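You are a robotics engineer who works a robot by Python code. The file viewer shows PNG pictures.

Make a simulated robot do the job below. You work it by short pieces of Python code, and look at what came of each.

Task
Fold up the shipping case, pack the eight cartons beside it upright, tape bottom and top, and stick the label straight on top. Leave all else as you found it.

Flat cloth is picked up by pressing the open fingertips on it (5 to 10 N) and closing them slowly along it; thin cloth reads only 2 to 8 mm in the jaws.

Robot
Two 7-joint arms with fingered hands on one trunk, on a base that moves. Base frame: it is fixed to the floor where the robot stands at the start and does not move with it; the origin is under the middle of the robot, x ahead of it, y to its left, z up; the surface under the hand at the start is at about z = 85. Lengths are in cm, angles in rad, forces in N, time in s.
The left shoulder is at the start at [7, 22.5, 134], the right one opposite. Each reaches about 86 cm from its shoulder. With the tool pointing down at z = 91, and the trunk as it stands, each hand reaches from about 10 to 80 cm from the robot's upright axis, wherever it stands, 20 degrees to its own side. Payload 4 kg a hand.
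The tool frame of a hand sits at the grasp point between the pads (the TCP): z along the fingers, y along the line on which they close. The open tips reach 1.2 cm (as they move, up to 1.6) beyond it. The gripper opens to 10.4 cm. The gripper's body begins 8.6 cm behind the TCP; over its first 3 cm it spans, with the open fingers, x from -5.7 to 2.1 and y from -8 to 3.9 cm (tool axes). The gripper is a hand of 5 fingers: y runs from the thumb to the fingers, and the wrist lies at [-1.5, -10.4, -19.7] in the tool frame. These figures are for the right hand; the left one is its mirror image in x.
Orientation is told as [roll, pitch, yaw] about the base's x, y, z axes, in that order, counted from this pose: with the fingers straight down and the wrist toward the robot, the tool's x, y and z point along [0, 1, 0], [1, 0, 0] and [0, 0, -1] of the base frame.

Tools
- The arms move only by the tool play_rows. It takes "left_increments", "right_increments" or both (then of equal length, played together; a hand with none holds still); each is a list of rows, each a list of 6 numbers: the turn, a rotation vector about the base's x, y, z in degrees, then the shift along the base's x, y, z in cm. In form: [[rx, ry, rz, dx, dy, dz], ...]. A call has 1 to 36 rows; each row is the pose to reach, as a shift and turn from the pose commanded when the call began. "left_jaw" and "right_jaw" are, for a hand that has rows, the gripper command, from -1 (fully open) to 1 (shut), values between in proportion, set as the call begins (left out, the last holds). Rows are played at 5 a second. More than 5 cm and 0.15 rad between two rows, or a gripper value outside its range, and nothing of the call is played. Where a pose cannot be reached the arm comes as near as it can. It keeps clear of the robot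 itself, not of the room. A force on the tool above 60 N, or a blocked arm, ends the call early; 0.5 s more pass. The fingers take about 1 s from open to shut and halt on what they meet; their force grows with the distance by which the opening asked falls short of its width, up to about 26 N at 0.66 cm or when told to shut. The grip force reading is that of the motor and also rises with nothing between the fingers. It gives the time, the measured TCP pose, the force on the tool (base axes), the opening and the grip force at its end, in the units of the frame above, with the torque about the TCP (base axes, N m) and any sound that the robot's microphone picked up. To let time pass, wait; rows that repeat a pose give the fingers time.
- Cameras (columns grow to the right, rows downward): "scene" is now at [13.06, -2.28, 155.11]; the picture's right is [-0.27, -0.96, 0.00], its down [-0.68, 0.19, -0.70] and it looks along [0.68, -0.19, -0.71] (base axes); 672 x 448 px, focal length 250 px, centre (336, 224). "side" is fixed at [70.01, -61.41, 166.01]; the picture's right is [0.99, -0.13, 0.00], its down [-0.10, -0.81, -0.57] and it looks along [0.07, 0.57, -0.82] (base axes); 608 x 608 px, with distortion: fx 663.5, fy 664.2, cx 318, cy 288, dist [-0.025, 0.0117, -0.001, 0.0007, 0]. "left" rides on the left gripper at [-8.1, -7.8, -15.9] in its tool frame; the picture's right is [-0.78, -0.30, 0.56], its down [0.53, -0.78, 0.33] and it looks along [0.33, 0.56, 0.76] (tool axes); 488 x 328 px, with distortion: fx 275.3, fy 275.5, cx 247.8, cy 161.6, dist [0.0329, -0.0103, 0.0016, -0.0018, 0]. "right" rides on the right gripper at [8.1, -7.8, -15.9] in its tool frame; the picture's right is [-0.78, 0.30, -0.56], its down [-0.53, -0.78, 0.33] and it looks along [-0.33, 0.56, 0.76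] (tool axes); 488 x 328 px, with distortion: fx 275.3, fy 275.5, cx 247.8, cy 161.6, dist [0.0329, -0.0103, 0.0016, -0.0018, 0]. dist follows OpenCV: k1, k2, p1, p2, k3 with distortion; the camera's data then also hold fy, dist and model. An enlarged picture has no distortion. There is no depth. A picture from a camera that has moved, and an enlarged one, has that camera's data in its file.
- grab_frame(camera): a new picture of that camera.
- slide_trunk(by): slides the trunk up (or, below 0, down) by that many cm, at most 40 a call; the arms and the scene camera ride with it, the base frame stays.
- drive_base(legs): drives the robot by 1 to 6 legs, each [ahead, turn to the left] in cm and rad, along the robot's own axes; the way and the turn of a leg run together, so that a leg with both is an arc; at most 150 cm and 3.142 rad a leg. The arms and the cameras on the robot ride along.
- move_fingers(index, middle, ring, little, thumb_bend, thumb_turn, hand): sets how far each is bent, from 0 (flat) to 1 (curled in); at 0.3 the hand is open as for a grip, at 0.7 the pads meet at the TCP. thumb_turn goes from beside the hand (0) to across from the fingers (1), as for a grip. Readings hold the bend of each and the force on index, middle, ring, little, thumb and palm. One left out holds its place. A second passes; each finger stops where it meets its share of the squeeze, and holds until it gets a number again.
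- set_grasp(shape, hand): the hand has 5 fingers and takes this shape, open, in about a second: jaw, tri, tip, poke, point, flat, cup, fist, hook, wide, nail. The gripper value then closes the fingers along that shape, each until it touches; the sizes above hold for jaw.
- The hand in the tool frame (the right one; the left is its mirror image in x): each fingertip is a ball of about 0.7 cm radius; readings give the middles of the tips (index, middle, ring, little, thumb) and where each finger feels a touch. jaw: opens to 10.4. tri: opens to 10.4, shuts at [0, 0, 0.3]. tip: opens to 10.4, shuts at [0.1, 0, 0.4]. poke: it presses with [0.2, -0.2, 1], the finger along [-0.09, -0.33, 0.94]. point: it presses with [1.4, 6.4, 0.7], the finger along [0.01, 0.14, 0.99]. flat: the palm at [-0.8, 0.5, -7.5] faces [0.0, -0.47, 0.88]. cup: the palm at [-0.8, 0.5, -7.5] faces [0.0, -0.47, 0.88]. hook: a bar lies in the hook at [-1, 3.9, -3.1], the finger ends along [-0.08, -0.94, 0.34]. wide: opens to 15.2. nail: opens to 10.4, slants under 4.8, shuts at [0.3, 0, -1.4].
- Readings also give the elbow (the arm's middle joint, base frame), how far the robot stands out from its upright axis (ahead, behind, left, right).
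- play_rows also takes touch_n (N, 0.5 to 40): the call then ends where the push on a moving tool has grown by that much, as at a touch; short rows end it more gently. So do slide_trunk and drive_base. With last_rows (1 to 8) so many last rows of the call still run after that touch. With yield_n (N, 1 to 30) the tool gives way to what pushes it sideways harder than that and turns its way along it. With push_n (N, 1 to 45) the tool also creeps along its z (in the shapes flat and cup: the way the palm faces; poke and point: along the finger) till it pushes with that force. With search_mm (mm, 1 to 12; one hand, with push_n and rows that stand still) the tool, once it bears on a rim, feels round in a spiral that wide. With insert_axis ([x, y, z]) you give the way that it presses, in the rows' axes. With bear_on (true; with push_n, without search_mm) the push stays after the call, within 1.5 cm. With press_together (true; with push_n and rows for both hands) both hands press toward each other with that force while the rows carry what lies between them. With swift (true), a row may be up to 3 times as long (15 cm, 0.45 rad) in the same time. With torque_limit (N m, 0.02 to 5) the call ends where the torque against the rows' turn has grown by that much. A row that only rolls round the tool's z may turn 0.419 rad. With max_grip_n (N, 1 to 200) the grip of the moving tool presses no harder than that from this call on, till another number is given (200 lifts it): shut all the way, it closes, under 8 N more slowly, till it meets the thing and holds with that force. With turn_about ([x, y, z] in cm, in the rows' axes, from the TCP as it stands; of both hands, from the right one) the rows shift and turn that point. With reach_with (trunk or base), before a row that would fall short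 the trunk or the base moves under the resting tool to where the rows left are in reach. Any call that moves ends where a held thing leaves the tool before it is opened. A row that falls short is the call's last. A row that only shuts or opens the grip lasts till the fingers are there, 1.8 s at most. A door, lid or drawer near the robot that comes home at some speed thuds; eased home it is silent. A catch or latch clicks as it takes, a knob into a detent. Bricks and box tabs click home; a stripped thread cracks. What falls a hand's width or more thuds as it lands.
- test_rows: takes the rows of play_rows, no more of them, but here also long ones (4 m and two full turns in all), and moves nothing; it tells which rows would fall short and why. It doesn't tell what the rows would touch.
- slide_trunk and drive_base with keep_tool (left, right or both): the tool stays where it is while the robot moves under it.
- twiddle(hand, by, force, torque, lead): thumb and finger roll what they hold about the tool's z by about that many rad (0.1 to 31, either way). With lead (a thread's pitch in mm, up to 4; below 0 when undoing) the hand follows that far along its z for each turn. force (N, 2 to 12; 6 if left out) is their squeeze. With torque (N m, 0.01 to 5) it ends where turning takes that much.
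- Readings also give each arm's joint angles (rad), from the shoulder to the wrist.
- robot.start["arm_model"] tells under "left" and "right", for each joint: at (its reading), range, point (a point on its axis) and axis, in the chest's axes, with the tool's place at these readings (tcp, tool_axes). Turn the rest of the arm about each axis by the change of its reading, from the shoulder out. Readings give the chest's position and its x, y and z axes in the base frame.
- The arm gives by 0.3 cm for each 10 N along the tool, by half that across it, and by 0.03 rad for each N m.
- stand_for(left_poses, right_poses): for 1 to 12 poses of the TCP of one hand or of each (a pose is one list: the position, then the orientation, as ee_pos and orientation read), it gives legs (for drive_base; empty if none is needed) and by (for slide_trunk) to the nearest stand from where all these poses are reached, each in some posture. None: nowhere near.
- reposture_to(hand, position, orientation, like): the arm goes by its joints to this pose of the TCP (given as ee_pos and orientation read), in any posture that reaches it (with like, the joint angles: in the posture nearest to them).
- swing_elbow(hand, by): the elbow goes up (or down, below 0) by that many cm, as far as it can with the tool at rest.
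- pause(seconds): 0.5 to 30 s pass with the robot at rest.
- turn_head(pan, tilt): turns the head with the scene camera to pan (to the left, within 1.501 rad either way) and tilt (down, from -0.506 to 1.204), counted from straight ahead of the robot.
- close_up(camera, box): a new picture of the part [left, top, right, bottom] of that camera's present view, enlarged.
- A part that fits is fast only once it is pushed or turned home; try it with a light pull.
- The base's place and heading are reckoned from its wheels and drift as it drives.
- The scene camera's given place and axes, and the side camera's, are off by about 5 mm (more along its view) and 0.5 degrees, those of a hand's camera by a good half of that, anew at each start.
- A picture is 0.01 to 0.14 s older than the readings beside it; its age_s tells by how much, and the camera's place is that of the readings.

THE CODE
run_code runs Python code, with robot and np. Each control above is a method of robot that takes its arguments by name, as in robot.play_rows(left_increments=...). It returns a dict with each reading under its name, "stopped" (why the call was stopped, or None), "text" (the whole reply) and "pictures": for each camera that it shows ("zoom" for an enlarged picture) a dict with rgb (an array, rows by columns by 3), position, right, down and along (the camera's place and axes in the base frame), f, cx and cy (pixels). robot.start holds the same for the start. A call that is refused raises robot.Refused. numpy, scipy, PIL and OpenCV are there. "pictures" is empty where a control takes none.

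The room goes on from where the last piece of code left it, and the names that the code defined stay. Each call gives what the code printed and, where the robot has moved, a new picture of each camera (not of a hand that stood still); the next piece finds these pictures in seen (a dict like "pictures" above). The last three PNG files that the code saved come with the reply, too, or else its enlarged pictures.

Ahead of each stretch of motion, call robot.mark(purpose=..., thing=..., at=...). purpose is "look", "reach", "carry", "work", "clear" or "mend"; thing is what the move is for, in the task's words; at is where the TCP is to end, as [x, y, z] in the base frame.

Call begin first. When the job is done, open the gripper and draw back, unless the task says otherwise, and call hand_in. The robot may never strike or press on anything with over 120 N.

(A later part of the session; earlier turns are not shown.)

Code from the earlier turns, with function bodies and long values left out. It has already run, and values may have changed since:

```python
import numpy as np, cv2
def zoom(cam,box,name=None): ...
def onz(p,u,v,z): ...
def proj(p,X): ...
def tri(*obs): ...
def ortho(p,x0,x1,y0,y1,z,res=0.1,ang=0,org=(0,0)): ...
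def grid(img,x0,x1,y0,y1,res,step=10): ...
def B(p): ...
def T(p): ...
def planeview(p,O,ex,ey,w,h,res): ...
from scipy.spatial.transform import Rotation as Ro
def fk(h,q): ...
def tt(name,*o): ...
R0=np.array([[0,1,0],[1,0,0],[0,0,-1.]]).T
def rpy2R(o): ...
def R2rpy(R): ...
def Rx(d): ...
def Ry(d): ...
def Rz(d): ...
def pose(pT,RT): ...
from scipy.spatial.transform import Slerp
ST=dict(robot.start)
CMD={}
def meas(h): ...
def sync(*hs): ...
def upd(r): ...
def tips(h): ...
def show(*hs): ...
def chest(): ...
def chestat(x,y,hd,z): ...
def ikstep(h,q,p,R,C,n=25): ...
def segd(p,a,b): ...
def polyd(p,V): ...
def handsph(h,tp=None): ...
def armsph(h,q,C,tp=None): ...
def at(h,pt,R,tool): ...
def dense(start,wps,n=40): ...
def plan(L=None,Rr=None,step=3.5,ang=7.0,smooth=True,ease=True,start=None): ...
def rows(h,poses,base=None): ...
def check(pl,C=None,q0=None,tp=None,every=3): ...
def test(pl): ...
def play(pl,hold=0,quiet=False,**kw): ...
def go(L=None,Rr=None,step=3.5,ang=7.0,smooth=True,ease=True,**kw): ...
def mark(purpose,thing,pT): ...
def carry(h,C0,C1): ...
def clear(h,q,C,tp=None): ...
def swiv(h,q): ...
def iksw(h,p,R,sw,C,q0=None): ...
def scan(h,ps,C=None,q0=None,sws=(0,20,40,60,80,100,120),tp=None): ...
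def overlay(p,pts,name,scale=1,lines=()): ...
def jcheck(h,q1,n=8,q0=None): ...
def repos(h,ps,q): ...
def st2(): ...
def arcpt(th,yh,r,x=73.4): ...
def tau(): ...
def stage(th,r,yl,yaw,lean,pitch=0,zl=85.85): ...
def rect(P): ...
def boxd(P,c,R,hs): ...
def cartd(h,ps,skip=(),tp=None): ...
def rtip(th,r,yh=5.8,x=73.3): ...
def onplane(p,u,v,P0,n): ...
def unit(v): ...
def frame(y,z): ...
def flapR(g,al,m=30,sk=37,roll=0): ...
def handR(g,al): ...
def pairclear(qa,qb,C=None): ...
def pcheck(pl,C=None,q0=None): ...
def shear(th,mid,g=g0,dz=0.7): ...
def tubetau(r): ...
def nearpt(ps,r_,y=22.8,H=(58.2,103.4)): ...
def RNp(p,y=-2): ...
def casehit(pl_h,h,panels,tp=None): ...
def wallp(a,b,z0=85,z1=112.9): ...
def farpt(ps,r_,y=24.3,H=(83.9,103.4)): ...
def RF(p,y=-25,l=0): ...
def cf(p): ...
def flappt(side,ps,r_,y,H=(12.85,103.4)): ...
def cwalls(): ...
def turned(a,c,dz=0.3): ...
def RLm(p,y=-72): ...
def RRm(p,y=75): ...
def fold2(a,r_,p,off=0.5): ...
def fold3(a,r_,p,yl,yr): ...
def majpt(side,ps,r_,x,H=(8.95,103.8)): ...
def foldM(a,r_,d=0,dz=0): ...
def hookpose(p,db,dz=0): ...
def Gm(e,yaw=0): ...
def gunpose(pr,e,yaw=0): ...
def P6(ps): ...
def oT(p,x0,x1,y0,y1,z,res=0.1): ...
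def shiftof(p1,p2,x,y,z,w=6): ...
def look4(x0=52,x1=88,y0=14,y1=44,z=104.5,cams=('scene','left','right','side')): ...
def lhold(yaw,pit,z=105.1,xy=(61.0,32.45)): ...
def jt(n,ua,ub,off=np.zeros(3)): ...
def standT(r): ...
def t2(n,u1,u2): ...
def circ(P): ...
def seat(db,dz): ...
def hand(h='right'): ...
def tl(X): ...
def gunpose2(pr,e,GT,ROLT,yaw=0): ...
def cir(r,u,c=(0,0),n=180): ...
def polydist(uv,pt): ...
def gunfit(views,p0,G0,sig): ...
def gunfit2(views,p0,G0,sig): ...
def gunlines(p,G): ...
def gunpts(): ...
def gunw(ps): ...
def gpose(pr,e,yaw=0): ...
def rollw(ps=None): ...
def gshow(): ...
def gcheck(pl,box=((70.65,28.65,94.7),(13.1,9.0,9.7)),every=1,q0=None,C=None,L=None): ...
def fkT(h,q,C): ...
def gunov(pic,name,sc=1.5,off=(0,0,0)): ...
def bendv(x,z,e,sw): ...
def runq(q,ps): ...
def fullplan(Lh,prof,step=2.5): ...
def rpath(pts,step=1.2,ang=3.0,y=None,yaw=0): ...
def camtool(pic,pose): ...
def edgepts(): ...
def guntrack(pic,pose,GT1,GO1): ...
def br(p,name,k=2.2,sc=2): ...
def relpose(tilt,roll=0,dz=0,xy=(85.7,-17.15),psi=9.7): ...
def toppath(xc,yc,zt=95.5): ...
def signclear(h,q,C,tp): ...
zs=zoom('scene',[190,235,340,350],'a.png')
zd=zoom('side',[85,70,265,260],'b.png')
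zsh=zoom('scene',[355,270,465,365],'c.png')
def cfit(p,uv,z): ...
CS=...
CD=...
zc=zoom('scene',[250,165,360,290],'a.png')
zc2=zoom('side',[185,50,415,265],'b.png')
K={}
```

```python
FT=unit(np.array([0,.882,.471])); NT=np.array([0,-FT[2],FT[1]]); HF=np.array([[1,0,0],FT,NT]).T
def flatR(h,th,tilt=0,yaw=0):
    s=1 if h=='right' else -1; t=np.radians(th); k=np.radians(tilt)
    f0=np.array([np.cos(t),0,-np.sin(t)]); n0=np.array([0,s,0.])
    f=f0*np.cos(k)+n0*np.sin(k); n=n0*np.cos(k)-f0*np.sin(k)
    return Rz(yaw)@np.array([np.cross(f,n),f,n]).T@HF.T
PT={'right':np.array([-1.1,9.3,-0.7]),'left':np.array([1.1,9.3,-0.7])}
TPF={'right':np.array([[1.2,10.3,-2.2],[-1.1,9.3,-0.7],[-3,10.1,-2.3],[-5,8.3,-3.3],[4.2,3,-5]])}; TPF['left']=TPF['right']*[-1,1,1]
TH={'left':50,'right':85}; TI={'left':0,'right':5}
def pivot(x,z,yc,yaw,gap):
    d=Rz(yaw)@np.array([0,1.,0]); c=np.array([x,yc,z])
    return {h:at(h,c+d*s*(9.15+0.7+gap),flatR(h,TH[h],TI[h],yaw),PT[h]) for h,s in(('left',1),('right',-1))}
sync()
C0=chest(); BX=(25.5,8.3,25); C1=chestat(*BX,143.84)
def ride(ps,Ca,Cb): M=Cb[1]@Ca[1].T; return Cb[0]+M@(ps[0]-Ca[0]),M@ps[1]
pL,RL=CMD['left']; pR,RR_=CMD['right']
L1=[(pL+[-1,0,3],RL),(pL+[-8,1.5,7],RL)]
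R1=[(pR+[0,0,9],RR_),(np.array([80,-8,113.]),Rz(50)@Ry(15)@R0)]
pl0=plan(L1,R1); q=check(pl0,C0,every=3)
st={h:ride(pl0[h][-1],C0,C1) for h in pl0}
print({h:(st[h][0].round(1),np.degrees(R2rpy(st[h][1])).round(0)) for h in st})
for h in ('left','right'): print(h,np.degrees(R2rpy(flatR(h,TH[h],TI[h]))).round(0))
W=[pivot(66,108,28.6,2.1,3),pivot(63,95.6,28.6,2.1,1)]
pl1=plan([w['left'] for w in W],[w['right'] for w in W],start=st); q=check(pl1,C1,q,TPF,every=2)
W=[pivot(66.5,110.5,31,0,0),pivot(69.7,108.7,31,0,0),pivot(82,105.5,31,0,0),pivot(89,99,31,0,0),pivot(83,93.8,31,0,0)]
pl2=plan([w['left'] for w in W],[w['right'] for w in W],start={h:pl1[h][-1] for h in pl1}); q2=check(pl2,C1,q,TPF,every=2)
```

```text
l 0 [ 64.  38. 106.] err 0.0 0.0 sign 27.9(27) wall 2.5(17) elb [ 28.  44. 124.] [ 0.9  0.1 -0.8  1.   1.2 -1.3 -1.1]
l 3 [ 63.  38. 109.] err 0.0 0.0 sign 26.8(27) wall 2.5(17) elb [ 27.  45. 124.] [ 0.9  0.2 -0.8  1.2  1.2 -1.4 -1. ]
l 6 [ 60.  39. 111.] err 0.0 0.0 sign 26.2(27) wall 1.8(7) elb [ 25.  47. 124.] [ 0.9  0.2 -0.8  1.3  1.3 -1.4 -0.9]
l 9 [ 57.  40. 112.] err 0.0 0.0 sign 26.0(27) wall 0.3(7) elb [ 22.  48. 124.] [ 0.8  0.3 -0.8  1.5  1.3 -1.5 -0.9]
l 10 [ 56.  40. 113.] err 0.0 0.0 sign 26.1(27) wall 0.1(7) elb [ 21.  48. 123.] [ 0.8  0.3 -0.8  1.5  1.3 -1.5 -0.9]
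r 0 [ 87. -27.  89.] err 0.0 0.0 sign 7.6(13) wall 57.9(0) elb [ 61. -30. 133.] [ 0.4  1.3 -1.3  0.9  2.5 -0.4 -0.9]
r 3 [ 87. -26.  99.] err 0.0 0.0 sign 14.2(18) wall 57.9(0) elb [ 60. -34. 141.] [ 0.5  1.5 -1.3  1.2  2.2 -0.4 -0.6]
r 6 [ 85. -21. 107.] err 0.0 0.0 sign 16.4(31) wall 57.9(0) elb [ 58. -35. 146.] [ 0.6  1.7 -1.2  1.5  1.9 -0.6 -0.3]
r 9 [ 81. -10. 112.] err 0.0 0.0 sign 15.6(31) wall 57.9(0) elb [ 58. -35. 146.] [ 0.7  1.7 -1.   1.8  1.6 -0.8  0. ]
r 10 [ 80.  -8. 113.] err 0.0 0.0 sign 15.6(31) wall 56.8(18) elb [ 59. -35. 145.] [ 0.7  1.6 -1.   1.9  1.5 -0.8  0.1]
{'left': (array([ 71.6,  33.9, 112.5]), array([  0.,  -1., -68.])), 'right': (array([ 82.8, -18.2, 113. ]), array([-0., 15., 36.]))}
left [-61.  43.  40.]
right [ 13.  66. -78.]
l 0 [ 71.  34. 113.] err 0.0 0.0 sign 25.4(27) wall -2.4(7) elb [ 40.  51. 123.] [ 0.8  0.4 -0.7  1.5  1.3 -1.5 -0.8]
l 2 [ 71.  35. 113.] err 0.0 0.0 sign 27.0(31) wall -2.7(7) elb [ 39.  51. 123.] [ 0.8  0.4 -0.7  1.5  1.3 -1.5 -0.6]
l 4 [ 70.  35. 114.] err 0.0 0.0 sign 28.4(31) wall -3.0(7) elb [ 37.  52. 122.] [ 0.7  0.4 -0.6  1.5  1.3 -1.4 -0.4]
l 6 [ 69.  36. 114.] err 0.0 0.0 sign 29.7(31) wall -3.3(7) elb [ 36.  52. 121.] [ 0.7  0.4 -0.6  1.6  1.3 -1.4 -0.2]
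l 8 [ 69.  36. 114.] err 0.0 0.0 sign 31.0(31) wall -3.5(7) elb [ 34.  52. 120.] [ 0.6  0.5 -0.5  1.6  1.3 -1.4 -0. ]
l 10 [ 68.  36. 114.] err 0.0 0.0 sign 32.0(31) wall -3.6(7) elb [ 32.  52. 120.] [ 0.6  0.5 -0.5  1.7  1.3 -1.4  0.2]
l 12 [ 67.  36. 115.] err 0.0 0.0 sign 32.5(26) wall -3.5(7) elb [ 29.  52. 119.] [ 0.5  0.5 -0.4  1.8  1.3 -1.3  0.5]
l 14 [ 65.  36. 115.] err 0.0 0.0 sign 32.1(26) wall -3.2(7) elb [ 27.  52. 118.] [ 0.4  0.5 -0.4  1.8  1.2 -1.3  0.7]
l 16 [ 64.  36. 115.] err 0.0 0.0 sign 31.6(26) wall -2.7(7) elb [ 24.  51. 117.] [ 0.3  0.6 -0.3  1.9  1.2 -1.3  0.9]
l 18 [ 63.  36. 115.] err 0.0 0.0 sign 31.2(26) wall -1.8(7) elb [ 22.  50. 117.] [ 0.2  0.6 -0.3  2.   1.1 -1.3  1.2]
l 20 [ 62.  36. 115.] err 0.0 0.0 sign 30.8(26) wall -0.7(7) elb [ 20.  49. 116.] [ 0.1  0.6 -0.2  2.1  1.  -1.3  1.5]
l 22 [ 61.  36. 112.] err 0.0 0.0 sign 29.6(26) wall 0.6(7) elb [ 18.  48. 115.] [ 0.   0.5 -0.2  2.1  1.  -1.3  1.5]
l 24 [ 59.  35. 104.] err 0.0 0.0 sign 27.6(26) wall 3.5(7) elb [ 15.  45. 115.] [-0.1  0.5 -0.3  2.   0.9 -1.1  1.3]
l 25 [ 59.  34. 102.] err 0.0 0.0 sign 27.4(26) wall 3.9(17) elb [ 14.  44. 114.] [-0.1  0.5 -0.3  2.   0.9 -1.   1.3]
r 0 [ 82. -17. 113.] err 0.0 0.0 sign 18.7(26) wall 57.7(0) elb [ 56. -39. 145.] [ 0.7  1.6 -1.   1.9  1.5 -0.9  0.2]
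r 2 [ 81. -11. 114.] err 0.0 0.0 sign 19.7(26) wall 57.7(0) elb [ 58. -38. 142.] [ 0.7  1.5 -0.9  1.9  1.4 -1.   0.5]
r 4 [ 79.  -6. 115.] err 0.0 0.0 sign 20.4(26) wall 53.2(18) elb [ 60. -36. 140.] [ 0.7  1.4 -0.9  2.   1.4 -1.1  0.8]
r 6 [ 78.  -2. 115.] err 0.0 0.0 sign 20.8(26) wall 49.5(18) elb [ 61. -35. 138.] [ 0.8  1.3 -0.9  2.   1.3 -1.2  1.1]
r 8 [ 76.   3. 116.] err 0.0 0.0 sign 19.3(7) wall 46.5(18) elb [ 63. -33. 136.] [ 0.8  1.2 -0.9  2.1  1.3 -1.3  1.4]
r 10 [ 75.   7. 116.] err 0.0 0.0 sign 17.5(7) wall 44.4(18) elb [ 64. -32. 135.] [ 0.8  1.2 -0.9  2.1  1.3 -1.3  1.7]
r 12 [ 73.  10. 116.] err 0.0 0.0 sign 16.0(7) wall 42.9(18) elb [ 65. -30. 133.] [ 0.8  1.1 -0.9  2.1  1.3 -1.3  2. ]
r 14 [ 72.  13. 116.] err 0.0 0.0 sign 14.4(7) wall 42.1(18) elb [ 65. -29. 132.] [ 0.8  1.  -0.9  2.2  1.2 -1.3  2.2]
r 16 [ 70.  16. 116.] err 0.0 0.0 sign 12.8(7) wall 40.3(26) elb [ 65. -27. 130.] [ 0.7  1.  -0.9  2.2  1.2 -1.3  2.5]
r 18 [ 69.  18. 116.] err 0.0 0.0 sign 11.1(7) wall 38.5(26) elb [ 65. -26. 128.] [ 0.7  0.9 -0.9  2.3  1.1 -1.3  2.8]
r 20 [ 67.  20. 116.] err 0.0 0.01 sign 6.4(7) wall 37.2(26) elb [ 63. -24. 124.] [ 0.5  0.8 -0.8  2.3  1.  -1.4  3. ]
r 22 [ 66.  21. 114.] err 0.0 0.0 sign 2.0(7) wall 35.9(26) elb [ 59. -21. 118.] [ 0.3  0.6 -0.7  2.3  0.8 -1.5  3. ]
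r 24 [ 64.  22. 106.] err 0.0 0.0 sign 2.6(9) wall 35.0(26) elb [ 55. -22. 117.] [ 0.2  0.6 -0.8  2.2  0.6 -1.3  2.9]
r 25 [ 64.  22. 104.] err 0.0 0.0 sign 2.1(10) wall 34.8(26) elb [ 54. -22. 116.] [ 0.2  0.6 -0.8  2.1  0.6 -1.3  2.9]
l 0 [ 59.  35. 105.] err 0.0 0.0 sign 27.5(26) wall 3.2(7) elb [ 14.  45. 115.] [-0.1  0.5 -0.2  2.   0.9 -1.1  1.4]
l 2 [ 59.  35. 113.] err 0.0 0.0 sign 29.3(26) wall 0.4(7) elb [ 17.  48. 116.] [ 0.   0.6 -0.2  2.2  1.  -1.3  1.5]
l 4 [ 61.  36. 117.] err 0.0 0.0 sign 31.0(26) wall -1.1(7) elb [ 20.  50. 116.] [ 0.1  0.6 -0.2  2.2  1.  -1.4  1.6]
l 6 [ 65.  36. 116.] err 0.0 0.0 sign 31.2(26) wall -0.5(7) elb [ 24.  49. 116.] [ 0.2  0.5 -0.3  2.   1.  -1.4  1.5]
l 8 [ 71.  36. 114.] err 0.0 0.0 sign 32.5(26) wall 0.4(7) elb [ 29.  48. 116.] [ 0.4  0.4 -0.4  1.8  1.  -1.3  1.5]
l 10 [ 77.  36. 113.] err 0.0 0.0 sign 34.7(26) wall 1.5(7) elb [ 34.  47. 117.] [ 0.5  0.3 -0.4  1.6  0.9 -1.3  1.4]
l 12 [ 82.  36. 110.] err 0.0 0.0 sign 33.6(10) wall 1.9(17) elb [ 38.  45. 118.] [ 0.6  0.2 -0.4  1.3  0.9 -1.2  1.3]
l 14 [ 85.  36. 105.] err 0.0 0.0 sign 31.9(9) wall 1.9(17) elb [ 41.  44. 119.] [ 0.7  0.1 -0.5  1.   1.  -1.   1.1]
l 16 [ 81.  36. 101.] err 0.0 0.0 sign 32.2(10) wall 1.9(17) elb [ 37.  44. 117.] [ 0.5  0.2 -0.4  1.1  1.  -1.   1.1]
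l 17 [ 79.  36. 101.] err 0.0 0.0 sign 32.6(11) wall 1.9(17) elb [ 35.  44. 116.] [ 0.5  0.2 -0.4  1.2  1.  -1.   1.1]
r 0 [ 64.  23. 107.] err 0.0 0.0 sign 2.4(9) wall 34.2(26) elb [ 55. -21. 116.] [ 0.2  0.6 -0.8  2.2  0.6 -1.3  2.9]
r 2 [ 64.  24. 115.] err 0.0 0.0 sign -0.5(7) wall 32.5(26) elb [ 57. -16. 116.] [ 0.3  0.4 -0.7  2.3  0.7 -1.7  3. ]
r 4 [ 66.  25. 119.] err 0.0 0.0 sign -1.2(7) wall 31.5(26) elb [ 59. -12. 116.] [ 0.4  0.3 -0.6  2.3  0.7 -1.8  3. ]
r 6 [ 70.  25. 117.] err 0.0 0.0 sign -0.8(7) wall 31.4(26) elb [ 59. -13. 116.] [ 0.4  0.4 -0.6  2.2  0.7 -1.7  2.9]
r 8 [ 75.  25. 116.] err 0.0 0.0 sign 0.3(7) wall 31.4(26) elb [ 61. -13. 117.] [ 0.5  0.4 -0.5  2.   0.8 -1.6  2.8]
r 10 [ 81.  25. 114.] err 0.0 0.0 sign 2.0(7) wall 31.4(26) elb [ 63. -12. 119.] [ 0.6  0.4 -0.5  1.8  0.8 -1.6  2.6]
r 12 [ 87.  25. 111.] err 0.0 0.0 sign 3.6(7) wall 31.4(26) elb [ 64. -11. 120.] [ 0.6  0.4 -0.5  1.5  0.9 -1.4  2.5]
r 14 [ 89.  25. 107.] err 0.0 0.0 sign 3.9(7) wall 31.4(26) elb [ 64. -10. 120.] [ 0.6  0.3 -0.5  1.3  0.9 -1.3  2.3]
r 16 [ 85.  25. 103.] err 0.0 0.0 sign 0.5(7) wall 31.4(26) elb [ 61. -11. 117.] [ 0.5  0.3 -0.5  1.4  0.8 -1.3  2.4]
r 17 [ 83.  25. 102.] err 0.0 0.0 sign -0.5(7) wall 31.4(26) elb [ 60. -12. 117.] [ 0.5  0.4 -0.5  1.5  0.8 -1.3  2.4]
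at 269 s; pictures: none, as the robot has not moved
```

```python
TPF['right']=np.array([[0.6,5.9,0.3],[-1.1,9.3,-0.7],[-2.8,6,0],[-4.3,5.7,-1.9],[0,-5.7,0.2]])
RPV={'left':flatR('left',48,0),'right':Rz(80)@Ry(15)@R0}
def pivot(x,z,yc,yaw,gap):
    d=Rz(yaw)@np.array([0,1.,0]); c=np.array([x,yc,z])
    return {h:at(h,c+d*s*(9.15+0.7+gap),RPV[h],PT[h]) for h,s in(('left',1),('right',-1))}
L1=[(pL+[-0.5,0,2],RL),(pL+[-3,0,5],RL)]
R1=[(pR+[0,0,9],RR_),(np.array([76,0,111.]),Rz(65)@Ry(15)@R0)]
pl0=plan(L1,R1); q=check(pl0,C0,every=4)
print('swivel now',swiv('left',q['left']),swiv('right',q['right']))
for sw in (30,15,0):
    qq,e=iksw('left',*pl0['left'][-1],sw,C0,q['left']); print(sw,e,clear('left',qq,C0),qq.round(2))
q['left']=iksw('left',*pl0['left'][-1],5,C0,q['left'])[0]
st={h:ride(pl0[h][-1],C0,C1) for h in pl0}
print({h:(st[h][0].round(1),np.degrees(R2rpy(st[h][1])).round(0)) for h in st})
W=[pivot(66,108,28.6,2.1,3),pivot(63,95.6,28.6,2.1,1)]
pl1=plan([w['left'] for w in W],[w['right'] for w in W],start=st); q=check(pl1,C1,q,TPF,every=3)
W=[pivot(66.5,110.5,31,0,0),pivot(69.7,108.7,31,0,0),pivot(82,105.5,31,0,0),pivot(89,99,31,0,0),pivot(83,93.8,31,0,0)]
pl2=plan([w['left'] for w in W],[w['right'] for w in W],start={h:pl1[h][-1] for h in pl1}); q2=check(pl2,C1,q,TPF,every=3)
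```

```text
l 0 [ 64.  38. 106.] err 0.0 0.0 sign 28.0(27) wall 2.5(17) elb [ 28.  44. 124.] [ 0.9  0.1 -0.8  1.   1.2 -1.3 -1.1]
l 4 [ 64.  38. 108.] err 0.0 0.0 sign 27.2(27) wall 2.5(17) elb [ 28.  45. 124.] [ 0.9  0.1 -0.8  1.1  1.2 -1.4 -1. ]
l 8 [ 63.  38. 110.] err 0.0 0.0 sign 26.7(27) wall 2.5(17) elb [ 27.  46. 124.] [ 0.9  0.2 -0.8  1.2  1.2 -1.4 -1. ]
l 12 [ 62.  38. 110.] err 0.0 0.0 sign 26.2(27) wall 2.4(7) elb [ 26.  46. 124.] [ 0.9  0.2 -0.8  1.3  1.2 -1.4 -0.9]
l 13 [ 61.  38. 111.] err 0.0 0.0 sign 26.1(27) wall 2.4(7) elb [ 26.  46. 124.] [ 0.9  0.2 -0.8  1.3  1.2 -1.4 -0.9]
r 0 [ 87. -27.  89.] err 0.0 0.0 sign 7.5(13) wall 57.9(0) elb [ 61. -30. 133.] [ 0.4  1.3 -1.3  0.9  2.5 -0.4 -0.9]
r 4 [ 86. -26. 100.] err 0.0 0.0 sign 14.1(18) wall 57.9(0) elb [ 60. -34. 142.] [ 0.5  1.6 -1.3  1.2  2.2 -0.4 -0.6]
r 8 [ 83. -18. 107.] err 0.0 0.0 sign 16.1(18) wall 57.9(0) elb [ 58. -35. 146.] [ 0.6  1.7 -1.2  1.6  1.8 -0.6 -0.4]
r 12 [ 77.  -2. 111.] err 0.0 0.0 sign 14.8(31) wall 50.8(24) elb [ 61. -33. 142.] [ 0.7  1.5 -1.   1.9  1.4 -0.9 -0. ]
r 13 [ 76.  -0. 111.] err 0.0 0.0 sign 14.7(31) wall 48.5(24) elb [ 62. -32. 140.] [ 0.7  1.5 -1.   1.9  1.4 -1.   0. ]
swivel now 41.83811349684889 95.99134098510615
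30 6.055429795953424e-09 sign 26.1(27) wall 2.5(17) elb [ 27.  43. 122.] [ 0.8   0.12 -0.62  1.27  1.09 -1.53 -0.98]
15 2.728003077876994e-13 sign 26.1(27) wall 2.5(17) elb [ 28.  39. 120.] [ 0.73 -0.01 -0.4   1.27  0.88 -1.66 -1.07]
0 4.4211728772470363e-14 sign 26.1(27) wall 2.5(17) elb [ 30.  35. 120.] [ 0.68 -0.16 -0.19  1.27  0.66 -1.77 -1.18]
{'left': (array([ 76.1,  31.2, 110.5]), array([  0.,  -1., -68.])), 'right': (array([ 80.8,  -9.4, 111. ]), array([-0., 15., 51.]))}
l 0 [ 76.  32. 111.] err 0.0 0.0 sign 25.4(7) wall 7.8(17) elb [ 44.  38. 120.] [ 0.7 -0.1 -0.2  1.3  0.7 -1.8 -1.1]
l 3 [ 74.  34. 112.] err 0.0 0.0 sign 25.5(7) wall 3.9(17) elb [ 43.  38. 119.] [ 0.6 -0.1 -0.1  1.4  0.7 -1.8 -0.8]
l 6 [ 71.  35. 113.] err 0.0 0.0 sign 25.0(7) wall 0.9(17) elb [ 42.  37. 118.] [ 0.6 -0.1  0.   1.5  0.7 -1.9 -0.5]
l 9 [ 69.  36. 114.] err 0.0 0.0 sign 24.0(7) wall -0.9(17) elb [ 40.  35. 116.] [ 0.5 -0.1  0.2  1.6  0.7 -1.9 -0.2]
l 12 [ 67.  36. 114.] err 0.0 0.0 sign 22.5(7) wall -1.5(17) elb [ 38.  33. 115.] [ 0.4 -0.2  0.3  1.7  0.6 -1.9  0. ]
l 15 [ 65.  36. 115.] err 0.0 0.0 sign 20.6(7) wall -1.1(17) elb [ 37.  29. 114.] [ 0.3 -0.3  0.4  1.9  0.6 -2.   0.3]
l 18 [ 62.  36. 115.] err 0.1 0.0 sign 19.3(7) wall 0.2(17) elb [ 35.  26. 114.] [ 0.2 -0.3  0.4  2.   0.5 -2.   0.6]
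l 21 [ 60.  36. 113.] err 0.0 0.0 sign 19.7(7) wall 1.6(17) elb [ 32.  24. 113.] [ 0.1 -0.4  0.4  2.1  0.5 -1.9  0.7]
l 24 [ 58.  34. 102.] err 0.0 0.0 sign 21.8(7) wall 3.3(17) elb [ 27.  21. 113.] [-0.1 -0.4  0.5  1.9  0.5 -1.7  0.5]
r 0 [ 80.  -9. 111.] err 0.0 0.0 sign 15.7(31) wall 55.7(28) elb [ 59. -37. 140.] [ 0.7  1.5 -1.   2.   1.4 -1.   0. ]
r 3 [ 78.  -6. 111.] err 0.0 0.0 sign 14.3(31) wall 52.3(28) elb [ 60. -36. 139.] [ 0.7  1.4 -1.   2.   1.3 -1.   0.1]
r 6 [ 75.  -3. 111.] err 0.0 0.0 sign 12.9(31) wall 49.1(28) elb [ 60. -36. 138.] [ 0.7  1.4 -1.   2.1  1.2 -1.   0.1]
r 9 [ 73.  -1. 111.] err 0.0 0.0 sign 11.5(31) wall 46.2(28) elb [ 61. -35. 137.] [ 0.7  1.3 -1.   2.2  1.2 -1.1  0.2]
r 12 [ 70.   2. 111.] err 0.0 0.0 sign 10.0(31) wall 43.5(28) elb [ 62. -33. 135.] [ 0.7  1.3 -1.   2.2  1.1 -1.1  0.2]
r 15 [ 68.   4. 110.] err 0.0 0.0 sign 8.5(31) wall 41.0(28) elb [ 63. -32. 134.] [ 0.7  1.2 -1.1  2.3  1.1 -1.2  0.2]
r 18 [ 65.   6. 110.] err 0.0 0.0 sign 7.0(31) wall 38.8(28) elb [ 64. -30. 132.] [ 0.7  1.1 -1.1  2.3  1.  -1.2  0.2]
r 21 [ 63.   8. 108.] err 0.0 0.0 sign 6.0(31) wall 36.8(28) elb [ 64. -29. 130.] [ 0.7  1.  -1.2  2.3  0.9 -1.2  0.3]
r 24 [61.  9. 97.] err 0.0 0.0 sign 0.9(18) wall 35.5(28) elb [ 62. -27. 125.] [ 0.5  0.9 -1.3  2.1  0.6 -1.1  0.3]
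l 0 [ 58.  35. 105.] err 0.0 0.0 sign 21.4(7) wall 3.0(17) elb [ 28.  22. 113.] [-0.  -0.4  0.5  2.   0.5 -1.8  0.6]
l 3 [ 60.  36. 116.] err 0.1 0.01 sign 20.7(7) wall 2.1(17) elb [ 32.  26. 113.] [ 0.1 -0.3  0.4  2.2  0.5 -2.   0.9]
l 6 [ 65.  36. 115.] err 0.0 0.0 sign 20.9(7) wall 1.9(17) elb [ 34.  28. 113.] [ 0.2 -0.3  0.3  2.   0.5 -1.9  0.9]
l 9 [ 74.  36. 113.] err 0.0 0.0 sign 20.0(7) wall 1.9(17) elb [ 38.  29. 115.] [ 0.4 -0.3  0.2  1.7  0.4 -1.7  0.9]
l 12 [ 82.  36. 109.] err 0.0 0.0 sign 20.3(7) wall 1.9(17) elb [ 42.  32. 118.] [ 0.5 -0.3  0.2  1.3  0.4 -1.5  0.8]
l 15 [ 83.  36. 103.] err 0.0 0.0 sign 21.4(7) wall 1.9(17) elb [ 43.  33. 118.] [ 0.6 -0.2  0.3  1.   0.4 -1.3  0.7]
l 17 [ 79.  36. 100.] err 0.0 0.0 sign 21.2(7) wall 1.9(17) elb [ 39.  31. 115.] [ 0.4 -0.2  0.3  1.2  0.5 -1.3  0.7]
r 0 [ 61.   9. 100.] err 0.0 0.0 sign 3.5(18) wall 34.9(28) elb [ 63. -27. 125.] [ 0.5  0.9 -1.2  2.2  0.7 -1.1  0.3]
r 3 [ 62.  12. 111.] err 0.0 0.0 sign 5.8(31) wall 32.6(28) elb [ 66. -24. 128.] [ 0.8  0.9 -1.1  2.3  0.9 -1.4  0.3]
r 6 [ 67.  12. 111.] err 0.0 0.0 sign 10.3(31) wall 32.1(28) elb [ 67. -24. 129.] [ 0.8  0.9 -1.1  2.2  1.  -1.3  0.2]
r 9 [ 75.  12. 108.] err 0.0 0.0 sign 12.5(7) wall 32.1(28) elb [ 68. -23. 129.] [ 0.8  0.8 -1.1  1.9  1.1 -1.3 -0. ]
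r 12 [ 83.  12. 105.] err 0.0 0.0 sign 12.4(7) wall 32.1(28) elb [ 69. -20. 128.] [ 0.9  0.7 -1.1  1.5  1.2 -1.2 -0.3]
r 15 [85. 12. 98.] err 0.0 0.0 sign 10.4(7) wall 32.1(28) elb [ 68. -18. 126.] [ 0.8  0.7 -1.1  1.3  1.2 -1.1 -0.4]
r 17 [80. 12. 96.] err 0.0 0.0 sign 8.4(7) wall 32.1(28) elb [ 66. -19. 125.] [ 0.7  0.7 -1.1  1.5  1.1 -1.  -0.3]
at 269 s; pictures: none, as the robot has not moved
```

```python
WRI={'right':np.array([-1.5,-10.44,-19.73]),'left':np.array([1.5,-10.44,-19.73])}
def via(h,a,b,ts,off=(0,0,0),pt=None):
    pt=WRI[h] if pt is None else pt
    S=Slerp([0,1],Ro.from_matrix([a[1],b[1]])); wa=a[0]+a[1]@pt; wb=b[0]+b[1]@pt
    return [at(h,wa+(wb-wa)*t+np.array(off)*np.sin(np.pi*t),S(t).as_matrix(),pt) for t in ts]
def chk(pl,C=None,q0=None,tp=None,every=3,boxes=()):
    C=C or chest(); q={h:np.array((q0 or {}).get(h,ST[h+'_joint angles'])) for h in('left','right')}
    n=len(next(iter(pl.values())))
    for i in range(n):
        o=[]
        for h in pl:
            q[h],e1,e2=ikstep(h,q[h],*pl[h][i],C); P,r=armsph(h,q[h],C,(tp or {}).get(h))
            bd=[(boxd(P,np.array(b[0]),Rz(b[2]) if len(b)>2 else np.eye(3),np.array(b[1]))-r) for b in boxes]
            o.append('%s %s e%.1f %s %s %s'%(h[0],pl[h][i][0].round(0),max(e1,e2*20),clear(h,q[h],C,(tp or {}).get(h)),' '.join('box%.1f(%d)'%(d.min(),d.argmin()) for d in bd),q[h].round(1)))
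        if i%every==0 or i==n-1: print(i,' || '.join(o),'arms',pairclear(q['left'],q['right'],C)[0])
    return q
RPV['right']=Ry(12)@Rz(80)@Ry(15)@R0
CASE=((72.15,29.1,94.7),(13.1,9.15,9.7),2)
R1=[(pR+[0,0,9],RR_),(np.array([74,4,111.]),Ry(8)@Rz(80)@Ry(15)@R0)]
pl0=plan(L1,R1); q=chk(pl0,C0,every=4,boxes=[CASE])
q['left']=iksw('left',*pl0['left'][-1],22,C0,q['left'])[0]; print(clear('left',q['left'],C0))
st={h:ride(pl0[h][-1],C0,C1) for h in pl0}
W=[pivot(65,106,28.6,2.1,2.5),pivot(63,95.6,28.6,2.1,1)]
pl1=plan(via('left',st['left'],W[0]['left'],(.25,.5,.75,1))+[W[1]['left']],via('right',st['right'],W[0]['right'],(.25,.5,.75,1))+[W[1]['right']],start=st); q=chk(pl1,C1,q,TPF,every=2,boxes=[CASE])
W=[pivot(66.5,110.5,31,0,0),pivot(69.7,108.7,31,0,0),pivot(82,105.5,31,0,0),pivot(89,99,31,0,0),pivot(83,93.8,31,0,0)]
pl2=plan([w['left'] for w in W],[w['right'] for w in W],start={h:pl1[h][-1] for h in pl1}); q2=chk(pl2,C1,q,TPF,every=3)
```

```text
0 l [ 64.  38. 106.] e0.0 sign 28.0(27) wall 2.5(17) elb [ 28.  44. 124.] box0.3(27) [ 0.9  0.1 -0.8  1.   1.2 -1.3 -1.1] || r [ 87. -27.  89.] e0.0 sign 7.5(13) wall 57.9(0) elb [ 61. -30. 133.] box39.2(18) [ 0.4  1.3 -1.3  0.9  2.5 -0.4 -0.9] arms 34.0
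4 l [ 64.  38. 108.] e0.0 sign 27.3(27) wall 2.5(17) elb [ 28.  45. 124.] box2.6(27) [ 0.9  0.1 -0.8  1.1  1.2 -1.4 -1. ] || r [ 87. -26.  99.] e0.0 sign 14.1(18) wall 57.9(0) elb [ 60. -34. 141.] box41.2(18) [ 0.5  1.5 -1.3  1.2  2.3 -0.5 -0.7] arms 34.0
8 l [ 63.  38. 109.] e0.0 sign 26.8(27) wall 2.5(17) elb [ 27.  45. 124.] box3.9(27) [ 0.9  0.2 -0.8  1.2  1.2 -1.4 -1. ] || r [ 84. -20. 106.] e0.0 sign 16.1(18) wall 57.9(0) elb [ 59. -35. 144.] box35.9(27) [ 0.6  1.6 -1.2  1.4  2.1 -0.7 -0.7] arms 34.0
12 l [ 62.  38. 110.] e0.0 sign 26.3(27) wall 2.5(17) elb [ 26.  46. 124.] box4.8(27) [ 0.9  0.2 -0.8  1.2  1.2 -1.4 -0.9] || r [ 78.  -7. 110.] e0.0 sign 15.7(31) wall 55.1(24) elb [ 60. -33. 142.] box22.2(28) [ 0.7  1.5 -1.1  1.7  1.8 -0.9 -0.4] arms 34.0
15 l [ 61.  38. 111.] e0.0 sign 26.1(27) wall 2.4(7) elb [ 26.  46. 124.] box5.0(27) [ 0.9  0.2 -0.8  1.3  1.2 -1.4 -0.9] || r [ 74.   4. 111.] e0.0 sign 15.2(31) wall 44.2(24) elb [ 64. -29. 137.] box11.5(28) [ 0.8  1.3 -1.   1.8  1.6 -1.1 -0.3] arms 26.4
sign 26.1(27) wall 2.5(17) elb [ 27.  41. 121.]
0 l [ 75.  31. 111.] e0.0 sign 25.7(31) wall 6.1(7) elb [ 43.  42. 121.] box6.3(28) [ 0.7  0.1 -0.5  1.3  1.  -1.6 -1. ] || r [ 79.  -5. 111.] e0.0 sign 17.1(31) wall 50.0(28) elb [ 62. -34. 137.] box16.9(28) [ 0.8  1.3 -1.   1.8  1.6 -1.1 -0.3] arms 26.0
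2 l [ 73.  30. 111.] e0.0 sign 24.7(31) wall 6.6(7) elb [ 41.  42. 119.] box6.9(28) [ 0.6  0.1 -0.4  1.4  1.  -1.6 -0.7] || r [ 78.  -4. 111.] e0.0 sign 16.0(31) wall 48.7(28) elb [ 62. -34. 137.] box15.5(28) [ 0.8  1.3 -1.   1.9  1.5 -1.1 -0.2] arms 24.2
4 l [ 71.  30. 111.] e0.0 sign 24.3(31) wall 7.2(17) elb [ 39.  41. 117.] box7.2(28) [ 0.6  0.1 -0.4  1.5  1.  -1.6 -0.5] || r [ 76.  -2. 110.] e0.0 sign 14.9(31) wall 47.3(28) elb [ 62. -34. 137.] box14.1(28) [ 0.8  1.3 -1.   1.9  1.5 -1.1 -0.2] arms 23.0
6 l [ 69.  30. 112.] e0.0 sign 24.7(31) wall 6.3(17) elb [ 37.  41. 116.] box7.3(28) [ 0.5  0.1 -0.3  1.6  1.  -1.7 -0.3] || r [ 75.  -1. 110.] e0.0 sign 13.8(31) wall 46.0(28) elb [ 62. -33. 136.] box12.7(28) [ 0.8  1.3 -1.1  2.   1.5 -1.1 -0.1] arms 22.2
8 l [ 68.  30. 113.] e0.0 sign 25.3(31) wall 5.6(17) elb [ 35.  39. 114.] box7.2(28) [ 0.4  0.1 -0.2  1.7  0.9 -1.7 -0.1] || r [ 73.   0. 110.] e0.0 sign 12.7(31) wall 44.7(28) elb [ 63. -33. 136.] box11.3(28) [ 0.8  1.2 -1.1  2.   1.5 -1.1 -0.1] arms 21.4
10 l [ 66.  30. 113.] e0.0 sign 25.9(31) wall 5.2(17) elb [ 33.  38. 113.] box6.3(30) [ 0.3  0.  -0.2  1.8  0.9 -1.7  0.1] || r [ 71.   1. 110.] e0.0 sign 11.6(31) wall 43.5(28) elb [ 63. -33. 135.] box9.9(28) [ 0.8  1.2 -1.1  2.1  1.4 -1.1 -0.1] arms 20.8
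12 l [ 65.  30. 113.] e0.0 sign 26.2(26) wall 4.6(17) elb [ 31.  37. 112.] box5.2(30) [ 0.3  0.  -0.1  1.9  0.9 -1.7  0.3] || r [ 70.   3. 109.] e0.0 sign 10.5(31) wall 42.2(28) elb [ 63. -32. 135.] box8.6(28) [ 0.8  1.2 -1.1  2.1  1.4 -1.1 -0. ] arms 20.8
14 l [ 64.  31. 113.] e0.0 sign 26.7(26) wall 3.8(17) elb [ 30.  35. 112.] box4.0(30) [ 0.2  0.  -0.   1.9  0.8 -1.7  0.5] || r [ 68.   4. 109.] e0.0 sign 9.4(31) wall 40.9(28) elb [ 64. -31. 134.] box7.2(28) [ 0.8  1.2 -1.1  2.1  1.4 -1.1  0. ] arms 21.3
16 l [ 63.  32. 113.] e0.0 sign 27.4(26) wall 3.1(17) elb [ 28.  34. 111.] box3.1(29) [ 0.1 -0.   0.1  2.   0.8 -1.7  0.6] || r [ 67.   5. 109.] e0.0 sign 8.4(31) wall 39.7(28) elb [ 64. -31. 133.] box5.9(28) [ 0.8  1.1 -1.1  2.2  1.3 -1.1  0. ] arms 21.7
18 l [ 62.  34. 113.] e0.0 sign 28.2(7) wall 1.9(17) elb [ 27.  32. 111.] box2.8(28) [ 0.1 -0.   0.2  2.1  0.8 -1.7  0.8] || r [ 65.   6. 109.] e0.0 sign 7.3(31) wall 38.4(28) elb [ 64. -30. 132.] box4.6(28) [ 0.8  1.1 -1.1  2.2  1.3 -1.2  0.1] arms 21.6
20 l [ 60.  36. 113.] e0.0 sign 27.7(7) wall 1.6(17) elb [ 26.  31. 111.] box2.7(28) [ 0.  -0.1  0.2  2.1  0.7 -1.8  1. ] || r [ 63.   7. 108.] e0.0 sign 6.4(31) wall 37.2(28) elb [ 65. -29. 131.] box3.3(28) [ 0.8  1.  -1.1  2.2  1.2 -1.2  0.1] arms 21.1
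22 l [ 59.  36. 109.] e0.0 sign 28.3(7) wall 2.2(17) elb [ 23.  29. 111.] box1.8(28) [-0.1 -0.1  0.2  2.1  0.7 -1.7  0.9] || r [ 62.   8. 104.] e0.0 sign 6.2(26) wall 36.2(28) elb [ 64. -28. 129.] box1.8(28) [ 0.7  1.  -1.2  2.2  1.1 -1.1  0.1] arms 19.7
24 l [ 58.  34. 102.] e0.0 sign 27.7(26) wall 3.3(17) elb [ 21.  27. 111.] box0.8(28) [-0.2 -0.1  0.2  1.9  0.7 -1.5  0.7] || r [61.  9. 98.] e0.0 sign 2.6(18) wall 35.5(28) elb [ 63. -26. 126.] box1.1(28) [ 0.6  0.9 -1.3  2.   1.  -1.   0.1] arms 18.0
0 l [ 58.  35. 105.] e0.0 sign 27.7(26) wall 3.0(17) elb [ 22.  27. 111.]  [-0.1 -0.1  0.2  2.   0.7 -1.6  0.8] || r [ 61.   9. 101.] e0.0 sign 5.4(18) wall 34.9(28) elb [ 64. -26. 127.]  [ 0.6  0.9 -1.2  2.1  1.  -1.1  0.1] arms 17.7
3 l [ 60.  36. 116.] e0.0 sign 27.1(7) wall 2.1(17) elb [ 27.  31. 111.]  [ 0.1 -0.1  0.2  2.2  0.7 -1.9  1.1] || r [ 63.  12. 111.] e0.0 sign 6.5(31) wall 32.6(28) elb [ 67. -24. 130.]  [ 0.8  0.9 -1.1  2.2  1.2 -1.3  0.2] arms 16.3
6 l [ 65.  36. 115.] e0.0 sign 25.8(7) wall 1.9(17) elb [ 31.  32. 112.]  [ 0.2 -0.1  0.2  2.   0.6 -1.8  1.1] || r [ 67.  12. 111.] e0.0 sign 11.0(31) wall 32.1(28) elb [ 68. -24. 130.]  [ 0.9  0.9 -1.1  2.   1.3 -1.3  0.1] arms 15.9
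9 l [ 74.  36. 113.] e0.0 sign 24.2(7) wall 1.9(17) elb [ 36.  33. 114.]  [ 0.3 -0.1  0.1  1.7  0.6 -1.6  1. ] || r [ 76.  12. 109.] e0.0 sign 13.9(7) wall 32.1(28) elb [ 69. -21. 130.]  [ 0.9  0.8 -1.1  1.7  1.4 -1.3 -0.2] arms 15.9
12 l [ 82.  36. 109.] e0.0 sign 23.4(7) wall 1.9(17) elb [ 41.  35. 117.]  [ 0.5 -0.2  0.1  1.3  0.5 -1.4  1. ] || r [ 84.  12. 105.] e0.0 sign 14.0(7) wall 32.1(28) elb [ 70. -17. 129.]  [ 1.   0.7 -1.1  1.3  1.4 -1.3 -0.5] arms 15.9
15 l [ 83.  36. 103.] e0.0 sign 23.7(7) wall 1.9(17) elb [ 42.  35. 117.]  [ 0.6 -0.2  0.1  1.   0.6 -1.2  0.8] || r [85. 12. 99.] e0.0 sign 12.3(7) wall 32.1(28) elb [ 69. -14. 127.]  [ 0.9  0.6 -1.1  1.1  1.4 -1.2 -0.6] arms 15.9
17 l [ 79.  36. 100.] e0.0 sign 24.1(7) wall 1.9(17) elb [ 38.  34. 115.]  [ 0.4 -0.1  0.1  1.2  0.6 -1.2  0.8] || r [81. 12. 96.] e0.0 sign 9.9(7) wall 32.1(28) elb [ 68. -17. 126.]  [ 0.8  0.6 -1.1  1.2  1.4 -1.1 -0.5] arms 15.9
at 269 s; pictures: none, as the robot has not moved
```

```python
RPV['right']=Ry(14)@Rz(88)@Ry(15)@R0
H0=pivot(66,108.5,28.6,2.1,1.0); H0['right']=pivot(69,106,28.6,2.1,4)['right']
Lw=[(pL+[-0.5,0,2.5],RL)]; Lw+=via('left',Lw[0],H0['left'],(.25,.5,.75,1),off=(0,-1,2))
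Rw_=[(pR+[0,0,9],RR_)]; Rw_+=via('right',Rw_[0],H0['right'],(.25,.5,.75,1),off=(0,0,4))
pl0=plan(Lw,Rw_,step=4,ang=8); q=chk(pl0,C0,every=2,boxes=[CASE])
def simdrive(q,ps,b0,b1,tp=None,n=6):
    q=dict(q)
    for t in np.linspace(0,1,n+1)[1:]:
        b=np.array(b0)+(np.array(b1)-np.array(b0))*t; C=chestat(*b,143.84); o=[]
        for h in ps:
            q[h],e1,e2=ikstep(h,q[h],*ps[h],C); o.append('%s e%.1f %s %s'%(h[0],e1,clear(h,q[h],C,(tp or {}).get(h)),q[h].round(1)))
        print(' || '.join(o))
    return q
q=simdrive(q,H0,(18,3.6,39),BX,TPF)
W=[pivot(63,95.6,28.6,2.1,1)]
pl1=plan([w['left'] for w in W],[w['right'] for w in W],start=H0); q=chk(pl1,C1,q,TPF,every=2,boxes=[CASE])
W=[pivot(66.5,110.5,31,0,0),pivot(69.7,108.7,31,0,0),pivot(82,105.5,31,0,0),pivot(89,99,31,0,0),pivot(83,93.8,31,0,0)]
pl2=plan([w['left'] for w in W],[w['right'] for w in W],start={h:pl1[h][-1] for h in pl1}); q2=chk(pl2,C1,q,TPF,every=3)
```

```text
0 l [ 64.  38. 106.] e0.0 sign 28.0(27) wall 2.5(17) elb [ 28.  44. 124.] box0.5(27) [ 0.9  0.1 -0.8  1.   1.2 -1.3 -1.1] || r [ 87. -27.  90.] e0.0 sign 7.9(13) wall 57.9(0) elb [ 61. -31. 134.] box39.2(18) [ 0.4  1.3 -1.3  0.9  2.4 -0.4 -0.8] arms 34.0
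2 l [ 64.  38. 108.] e0.0 sign 27.4(27) wall 2.4(17) elb [ 28.  45. 125.] box2.7(27) [ 0.9  0.1 -0.8  1.1  1.2 -1.4 -1. ] || r [ 87. -27.  97.] e0.0 sign 12.8(14) wall 57.9(0) elb [ 60. -33. 140.] box40.3(18) [ 0.5  1.5 -1.4  1.1  2.3 -0.4 -0.6] arms 34.0
4 l [ 63.  37. 110.] e0.0 sign 26.1(27) wall 2.6(17) elb [ 27.  45. 124.] box4.3(28) [ 0.9  0.2 -0.8  1.2  1.2 -1.4 -0.7] || r [ 85. -23. 100.] e0.0 sign 13.8(18) wall 57.9(0) elb [ 60. -34. 142.] box38.6(18) [ 0.6  1.6 -1.3  1.3  2.1 -0.4 -0.5] arms 34.0
6 l [ 62.  34. 111.] e0.0 sign 24.6(27) wall 3.4(17) elb [ 26.  45. 123.] box5.3(29) [ 0.8  0.2 -0.7  1.3  1.2 -1.4 -0.4] || r [ 82. -17. 102.] e0.0 sign 13.6(18) wall 57.9(0) elb [ 59. -34. 143.] box33.9(24) [ 0.6  1.6 -1.3  1.5  1.9 -0.5 -0.4] arms 34.0
8 l [ 61.  33. 113.] e0.0 sign 24.1(27) wall 3.8(17) elb [ 25.  44. 122.] box6.2(29) [ 0.8  0.2 -0.7  1.4  1.2 -1.4 -0.1] || r [ 80. -13. 104.] e0.0 sign 14.0(18) wall 57.9(0) elb [ 59. -34. 143.] box29.6(27) [ 0.6  1.6 -1.2  1.6  1.8 -0.6 -0.3] arms 34.0
10 l [ 61.  32. 114.] e0.0 sign 22.9(31) wall 3.9(17) elb [ 24.  44. 121.] box6.7(29) [ 0.7  0.2 -0.6  1.4  1.2 -1.4  0.2] || r [ 78.  -9. 106.] e0.0 sign 14.4(31) wall 57.9(0) elb [ 60. -34. 143.] box25.1(28) [ 0.7  1.6 -1.2  1.7  1.7 -0.7 -0.3] arms 34.0
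12 l [ 61.  32. 115.] e0.0 sign 22.2(31) wall 3.6(17) elb [ 23.  43. 120.] box6.6(30) [ 0.7  0.2 -0.6  1.5  1.1 -1.4  0.5] || r [ 76.  -6. 107.] e0.0 sign 13.5(31) wall 54.4(24) elb [ 60. -33. 142.] box20.8(28) [ 0.7  1.5 -1.2  1.8  1.7 -0.8 -0.3] arms 33.8
14 l [ 61.  32. 115.] e0.0 sign 21.7(31) wall 3.7(17) elb [ 22.  43. 119.] box6.2(30) [ 0.6  0.2 -0.6  1.5  1.1 -1.4  0.7] || r [ 73.  -2. 108.] e0.0 sign 12.7(31) wall 50.5(24) elb [ 61. -32. 140.] box16.8(28) [ 0.7  1.5 -1.1  1.8  1.7 -0.9 -0.3] arms 30.2
16 l [ 61.  33. 115.] e0.0 sign 21.8(31) wall 3.8(17) elb [ 21.  42. 118.] box5.3(30) [ 0.6  0.2 -0.5  1.6  1.  -1.4  1. ] || r [ 71.   2. 108.] e0.0 sign 12.1(31) wall 46.8(24) elb [ 63. -30. 139.] box13.0(28) [ 0.8  1.4 -1.1  1.9  1.7 -1.  -0.3] arms 27.3
18 l [ 61.  34. 115.] e0.0 sign 22.9(31) wall 3.4(17) elb [ 20.  41. 117.] box4.5(30) [ 0.5  0.2 -0.5  1.6  1.  -1.4  1.2] || r [ 69.   5. 108.] e0.0 sign 11.6(31) wall 43.3(24) elb [ 64. -28. 137.] box9.5(28) [ 0.8  1.3 -1.1  1.9  1.6 -1.  -0.3] arms 23.8
19 l [ 61.  34. 115.] e0.0 sign 23.3(31) wall 3.3(17) elb [ 19.  41. 116.] box4.2(30) [ 0.5  0.2 -0.4  1.6  1.  -1.4  1.3] || r [ 69.   6. 108.] e0.0 sign 11.5(31) wall 42.5(24) elb [ 64. -28. 136.] box8.7(28) [ 0.8  1.3 -1.1  1.9  1.6 -1.1 -0.4] arms 22.9
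l e0.0 sign 29.1(26) wall 3.3(17) elb [ 20.  42. 116.] [ 0.4  0.2 -0.4  1.7  1.  -1.4  1.3] || r e0.0 sign 11.6(31) wall 38.5(28) elb [ 65. -28. 136.] [ 0.8  1.2 -1.1  1.9  1.6 -1.1 -0.3]
l e0.0 sign 29.1(26) wall 3.3(17) elb [ 20.  43. 115.] [ 0.4  0.3 -0.4  1.8  1.  -1.4  1.4] || r e0.0 sign 11.6(31) wall 38.5(28) elb [ 65. -28. 135.] [ 0.8  1.2 -1.2  1.9  1.6 -1.1 -0.3]
l e0.0 sign 29.1(26) wall 3.3(17) elb [ 20.  44. 115.] [ 0.3  0.3 -0.3  1.9  1.  -1.4  1.4] || r e0.0 sign 11.6(31) wall 38.5(28) elb [ 65. -28. 134.] [ 0.8  1.2 -1.2  1.9  1.6 -1.1 -0.3]
l e0.0 sign 29.1(26) wall 3.3(17) elb [ 20.  45. 114.] [ 0.2  0.4 -0.3  2.   1.  -1.4  1.4] || r e0.0 sign 11.6(31) wall 38.5(28) elb [ 65. -28. 134.] [ 0.8  1.1 -1.2  1.9  1.5 -1.1 -0.3]
l e0.0 sign 29.1(26) wall 2.9(7) elb [ 20.  46. 114.] [ 0.2  0.4 -0.2  2.1  1.  -1.4  1.5] || r e0.0 sign 11.6(31) wall 38.5(28) elb [ 65. -29. 133.] [ 0.8  1.1 -1.2  2.   1.5 -1.1 -0.3]
l e0.0 sign 29.1(26) wall 2.1(7) elb [ 20.  46. 114.] [ 0.1  0.5 -0.2  2.2  1.  -1.4  1.5] || r e0.0 sign 11.6(31) wall 38.5(28) elb [ 66. -29. 133.] [ 0.9  1.1 -1.2  2.   1.5 -1.2 -0.3]
0 l [ 61.  34. 113.] e0.0 sign 28.6(26) wall 2.6(7) elb [ 19.  46. 114.] box2.1(28) [ 0.   0.5 -0.2  2.1  1.  -1.3  1.4] || r [ 68.   6. 107.] e0.0 sign 11.3(31) wall 38.1(28) elb [ 66. -28. 132.] box3.9(28) [ 0.8  1.1 -1.2  2.   1.5 -1.1 -0.2] arms 22.4
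2 l [ 59.  34. 107.] e0.0 sign 27.5(26) wall 3.3(17) elb [ 15.  44. 114.] box0.7(28) [-0.1  0.5 -0.2  2.   1.  -1.2  1.3] || r [ 65.   8. 102.] e0.0 sign 7.8(18) wall 36.6(28) elb [ 65. -27. 129.] box2.3(28) [ 0.7  1.  -1.3  2.   1.3 -1.  -0.2] arms 20.2
4 l [ 58.  34. 102.] e0.0 sign 27.7(26) wall 3.3(17) elb [ 14.  43. 114.] box0.8(28) [-0.2  0.4 -0.2  1.9  1.  -1.1  1.2] || r [62.  9. 98.] e0.0 sign 3.5(18) wall 35.5(28) elb [ 65. -26. 127.] box1.1(28) [ 0.7  0.9 -1.3  1.9  1.2 -1.  -0.1] arms 18.7
0 l [ 58.  35. 105.] e0.0 sign 27.7(26) wall 3.0(17) elb [ 14.  44. 114.]  [-0.1  0.5 -0.2  2.   1.  -1.1  1.2] || r [ 62.   9. 101.] e0.0 sign 6.0(18) wall 34.9(28) elb [ 65. -26. 128.]  [ 0.7  0.9 -1.3  2.   1.2 -1.  -0.1] arms 18.4
3 l [ 60.  36. 116.] e0.0 sign 30.3(26) wall 1.2(7) elb [ 18.  47. 115.]  [ 0.   0.5 -0.1  2.2  1.  -1.4  1.5] || r [ 64.  12. 111.] e0.0 sign 8.4(31) wall 32.6(28) elb [ 68. -24. 131.]  [ 0.9  0.9 -1.2  2.1  1.4 -1.2  0. ] arms 16.9
6 l [ 65.  36. 115.] e0.0 sign 31.1(26) wall 1.1(7) elb [ 23.  47. 115.]  [ 0.2  0.4 -0.2  2.   1.  -1.4  1.5] || r [ 68.  12. 111.] e0.0 sign 12.9(31) wall 32.1(28) elb [ 68. -23. 131.]  [ 0.9  0.9 -1.2  2.   1.5 -1.3 -0.1] arms 16.5
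9 l [ 74.  36. 113.] e0.0 sign 33.3(26) wall 1.9(17) elb [ 31.  46. 115.]  [ 0.4  0.3 -0.3  1.7  0.9 -1.3  1.4] || r [ 77.  12. 109.] e0.0 sign 15.2(7) wall 32.1(28) elb [ 70. -21. 131.]  [ 1.   0.8 -1.2  1.6  1.5 -1.3 -0.4] arms 16.5
12 l [ 82.  36. 109.] e0.0 sign 32.9(10) wall 1.9(17) elb [ 38.  44. 118.]  [ 0.6  0.2 -0.4  1.3  0.9 -1.2  1.2] || r [ 85.  12. 105.] e0.0 sign 15.5(7) wall 32.1(28) elb [ 71. -15. 130.]  [ 1.   0.6 -1.2  1.1  1.6 -1.3 -0.7] arms 16.5
15 l [ 83.  36. 103.] e0.0 sign 31.3(9) wall 1.9(17) elb [ 39.  43. 118.]  [ 0.6  0.1 -0.4  1.   1.  -1.   1.1] || r [87. 12. 99.] e0.0 sign 13.9(7) wall 32.1(28) elb [ 70. -12. 128.]  [ 1.   0.5 -1.2  0.9  1.6 -1.2 -0.9] arms 16.5
17 l [ 79.  36. 100.] e0.0 sign 32.1(11) wall 1.9(17) elb [ 35.  43. 115.]  [ 0.4  0.2 -0.4  1.2  1.  -1.   1. ] || r [82. 12. 96.] e0.0 sign 11.3(7) wall 32.1(28) elb [ 69. -15. 126.]  [ 0.9  0.6 -1.2  1.1  1.5 -1.1 -0.8] arms 16.5
at 269 s; pictures: none, as the robot has not moved
```

```python
test(pl0)
mark('reach','shipping case',H0['right'][0])
r=play(pl0)
print('swivels',swiv('left',ST['left_joint angles']),swiv('right',ST['right_joint angles']), chest()[0])
hand('right')
```

```text
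TEST: every row is in reach
["left joints allow a turn about the tool's z of: [2.269, -1.92]", "right joints allow a turn about the tool's z of: [2.967, -2.793]"]
left p [ 61.13  34.53 115.1 ] rpy [-63.  41.  38.] F [-0.1 -0.1  0.1] Tq [0.   0.02 0.02] w 8.24 ff [0.0, 0.0, 0.0, 0.0, 0.0, 0.1] elb [ 19.  42. 117.] q [ 0.54  0.25 -0.51  1.62  1.03 -1.32  1.32]
right p [ 68.59   5.38 108.03] rpy [15. 15. 92.] F [-0.6 -0.  -0.7] Tq [-0.01  0.02  0.01] w 9.92 ff [0.1, 0.0, 0.0, 0.0, 0.1, 0.0] elb [ 64. -28. 136.] q [ 0.77  1.25 -1.09  1.86  1.63 -1.08 -0.36]
swivels 27.553584630756202 90.21978228775518 [ 18.03   3.46 143.88]
tips [[0.71, 5.56, 0.33], [-1.07, 5.98, 0.38], [-2.72, 5.88, -0.01], [-4.3, 5.84, -1.93], [0.01, -5.87, 0.27]]
bend [0.32, 0.3, 0.3, 0.3, 0.33, 0.97] ff [0.1, 0.0, 0.0, 0.0, 0.1, 0.0] grip 0.1
[]
at 274 s; pictures: scene, right, left, side
```

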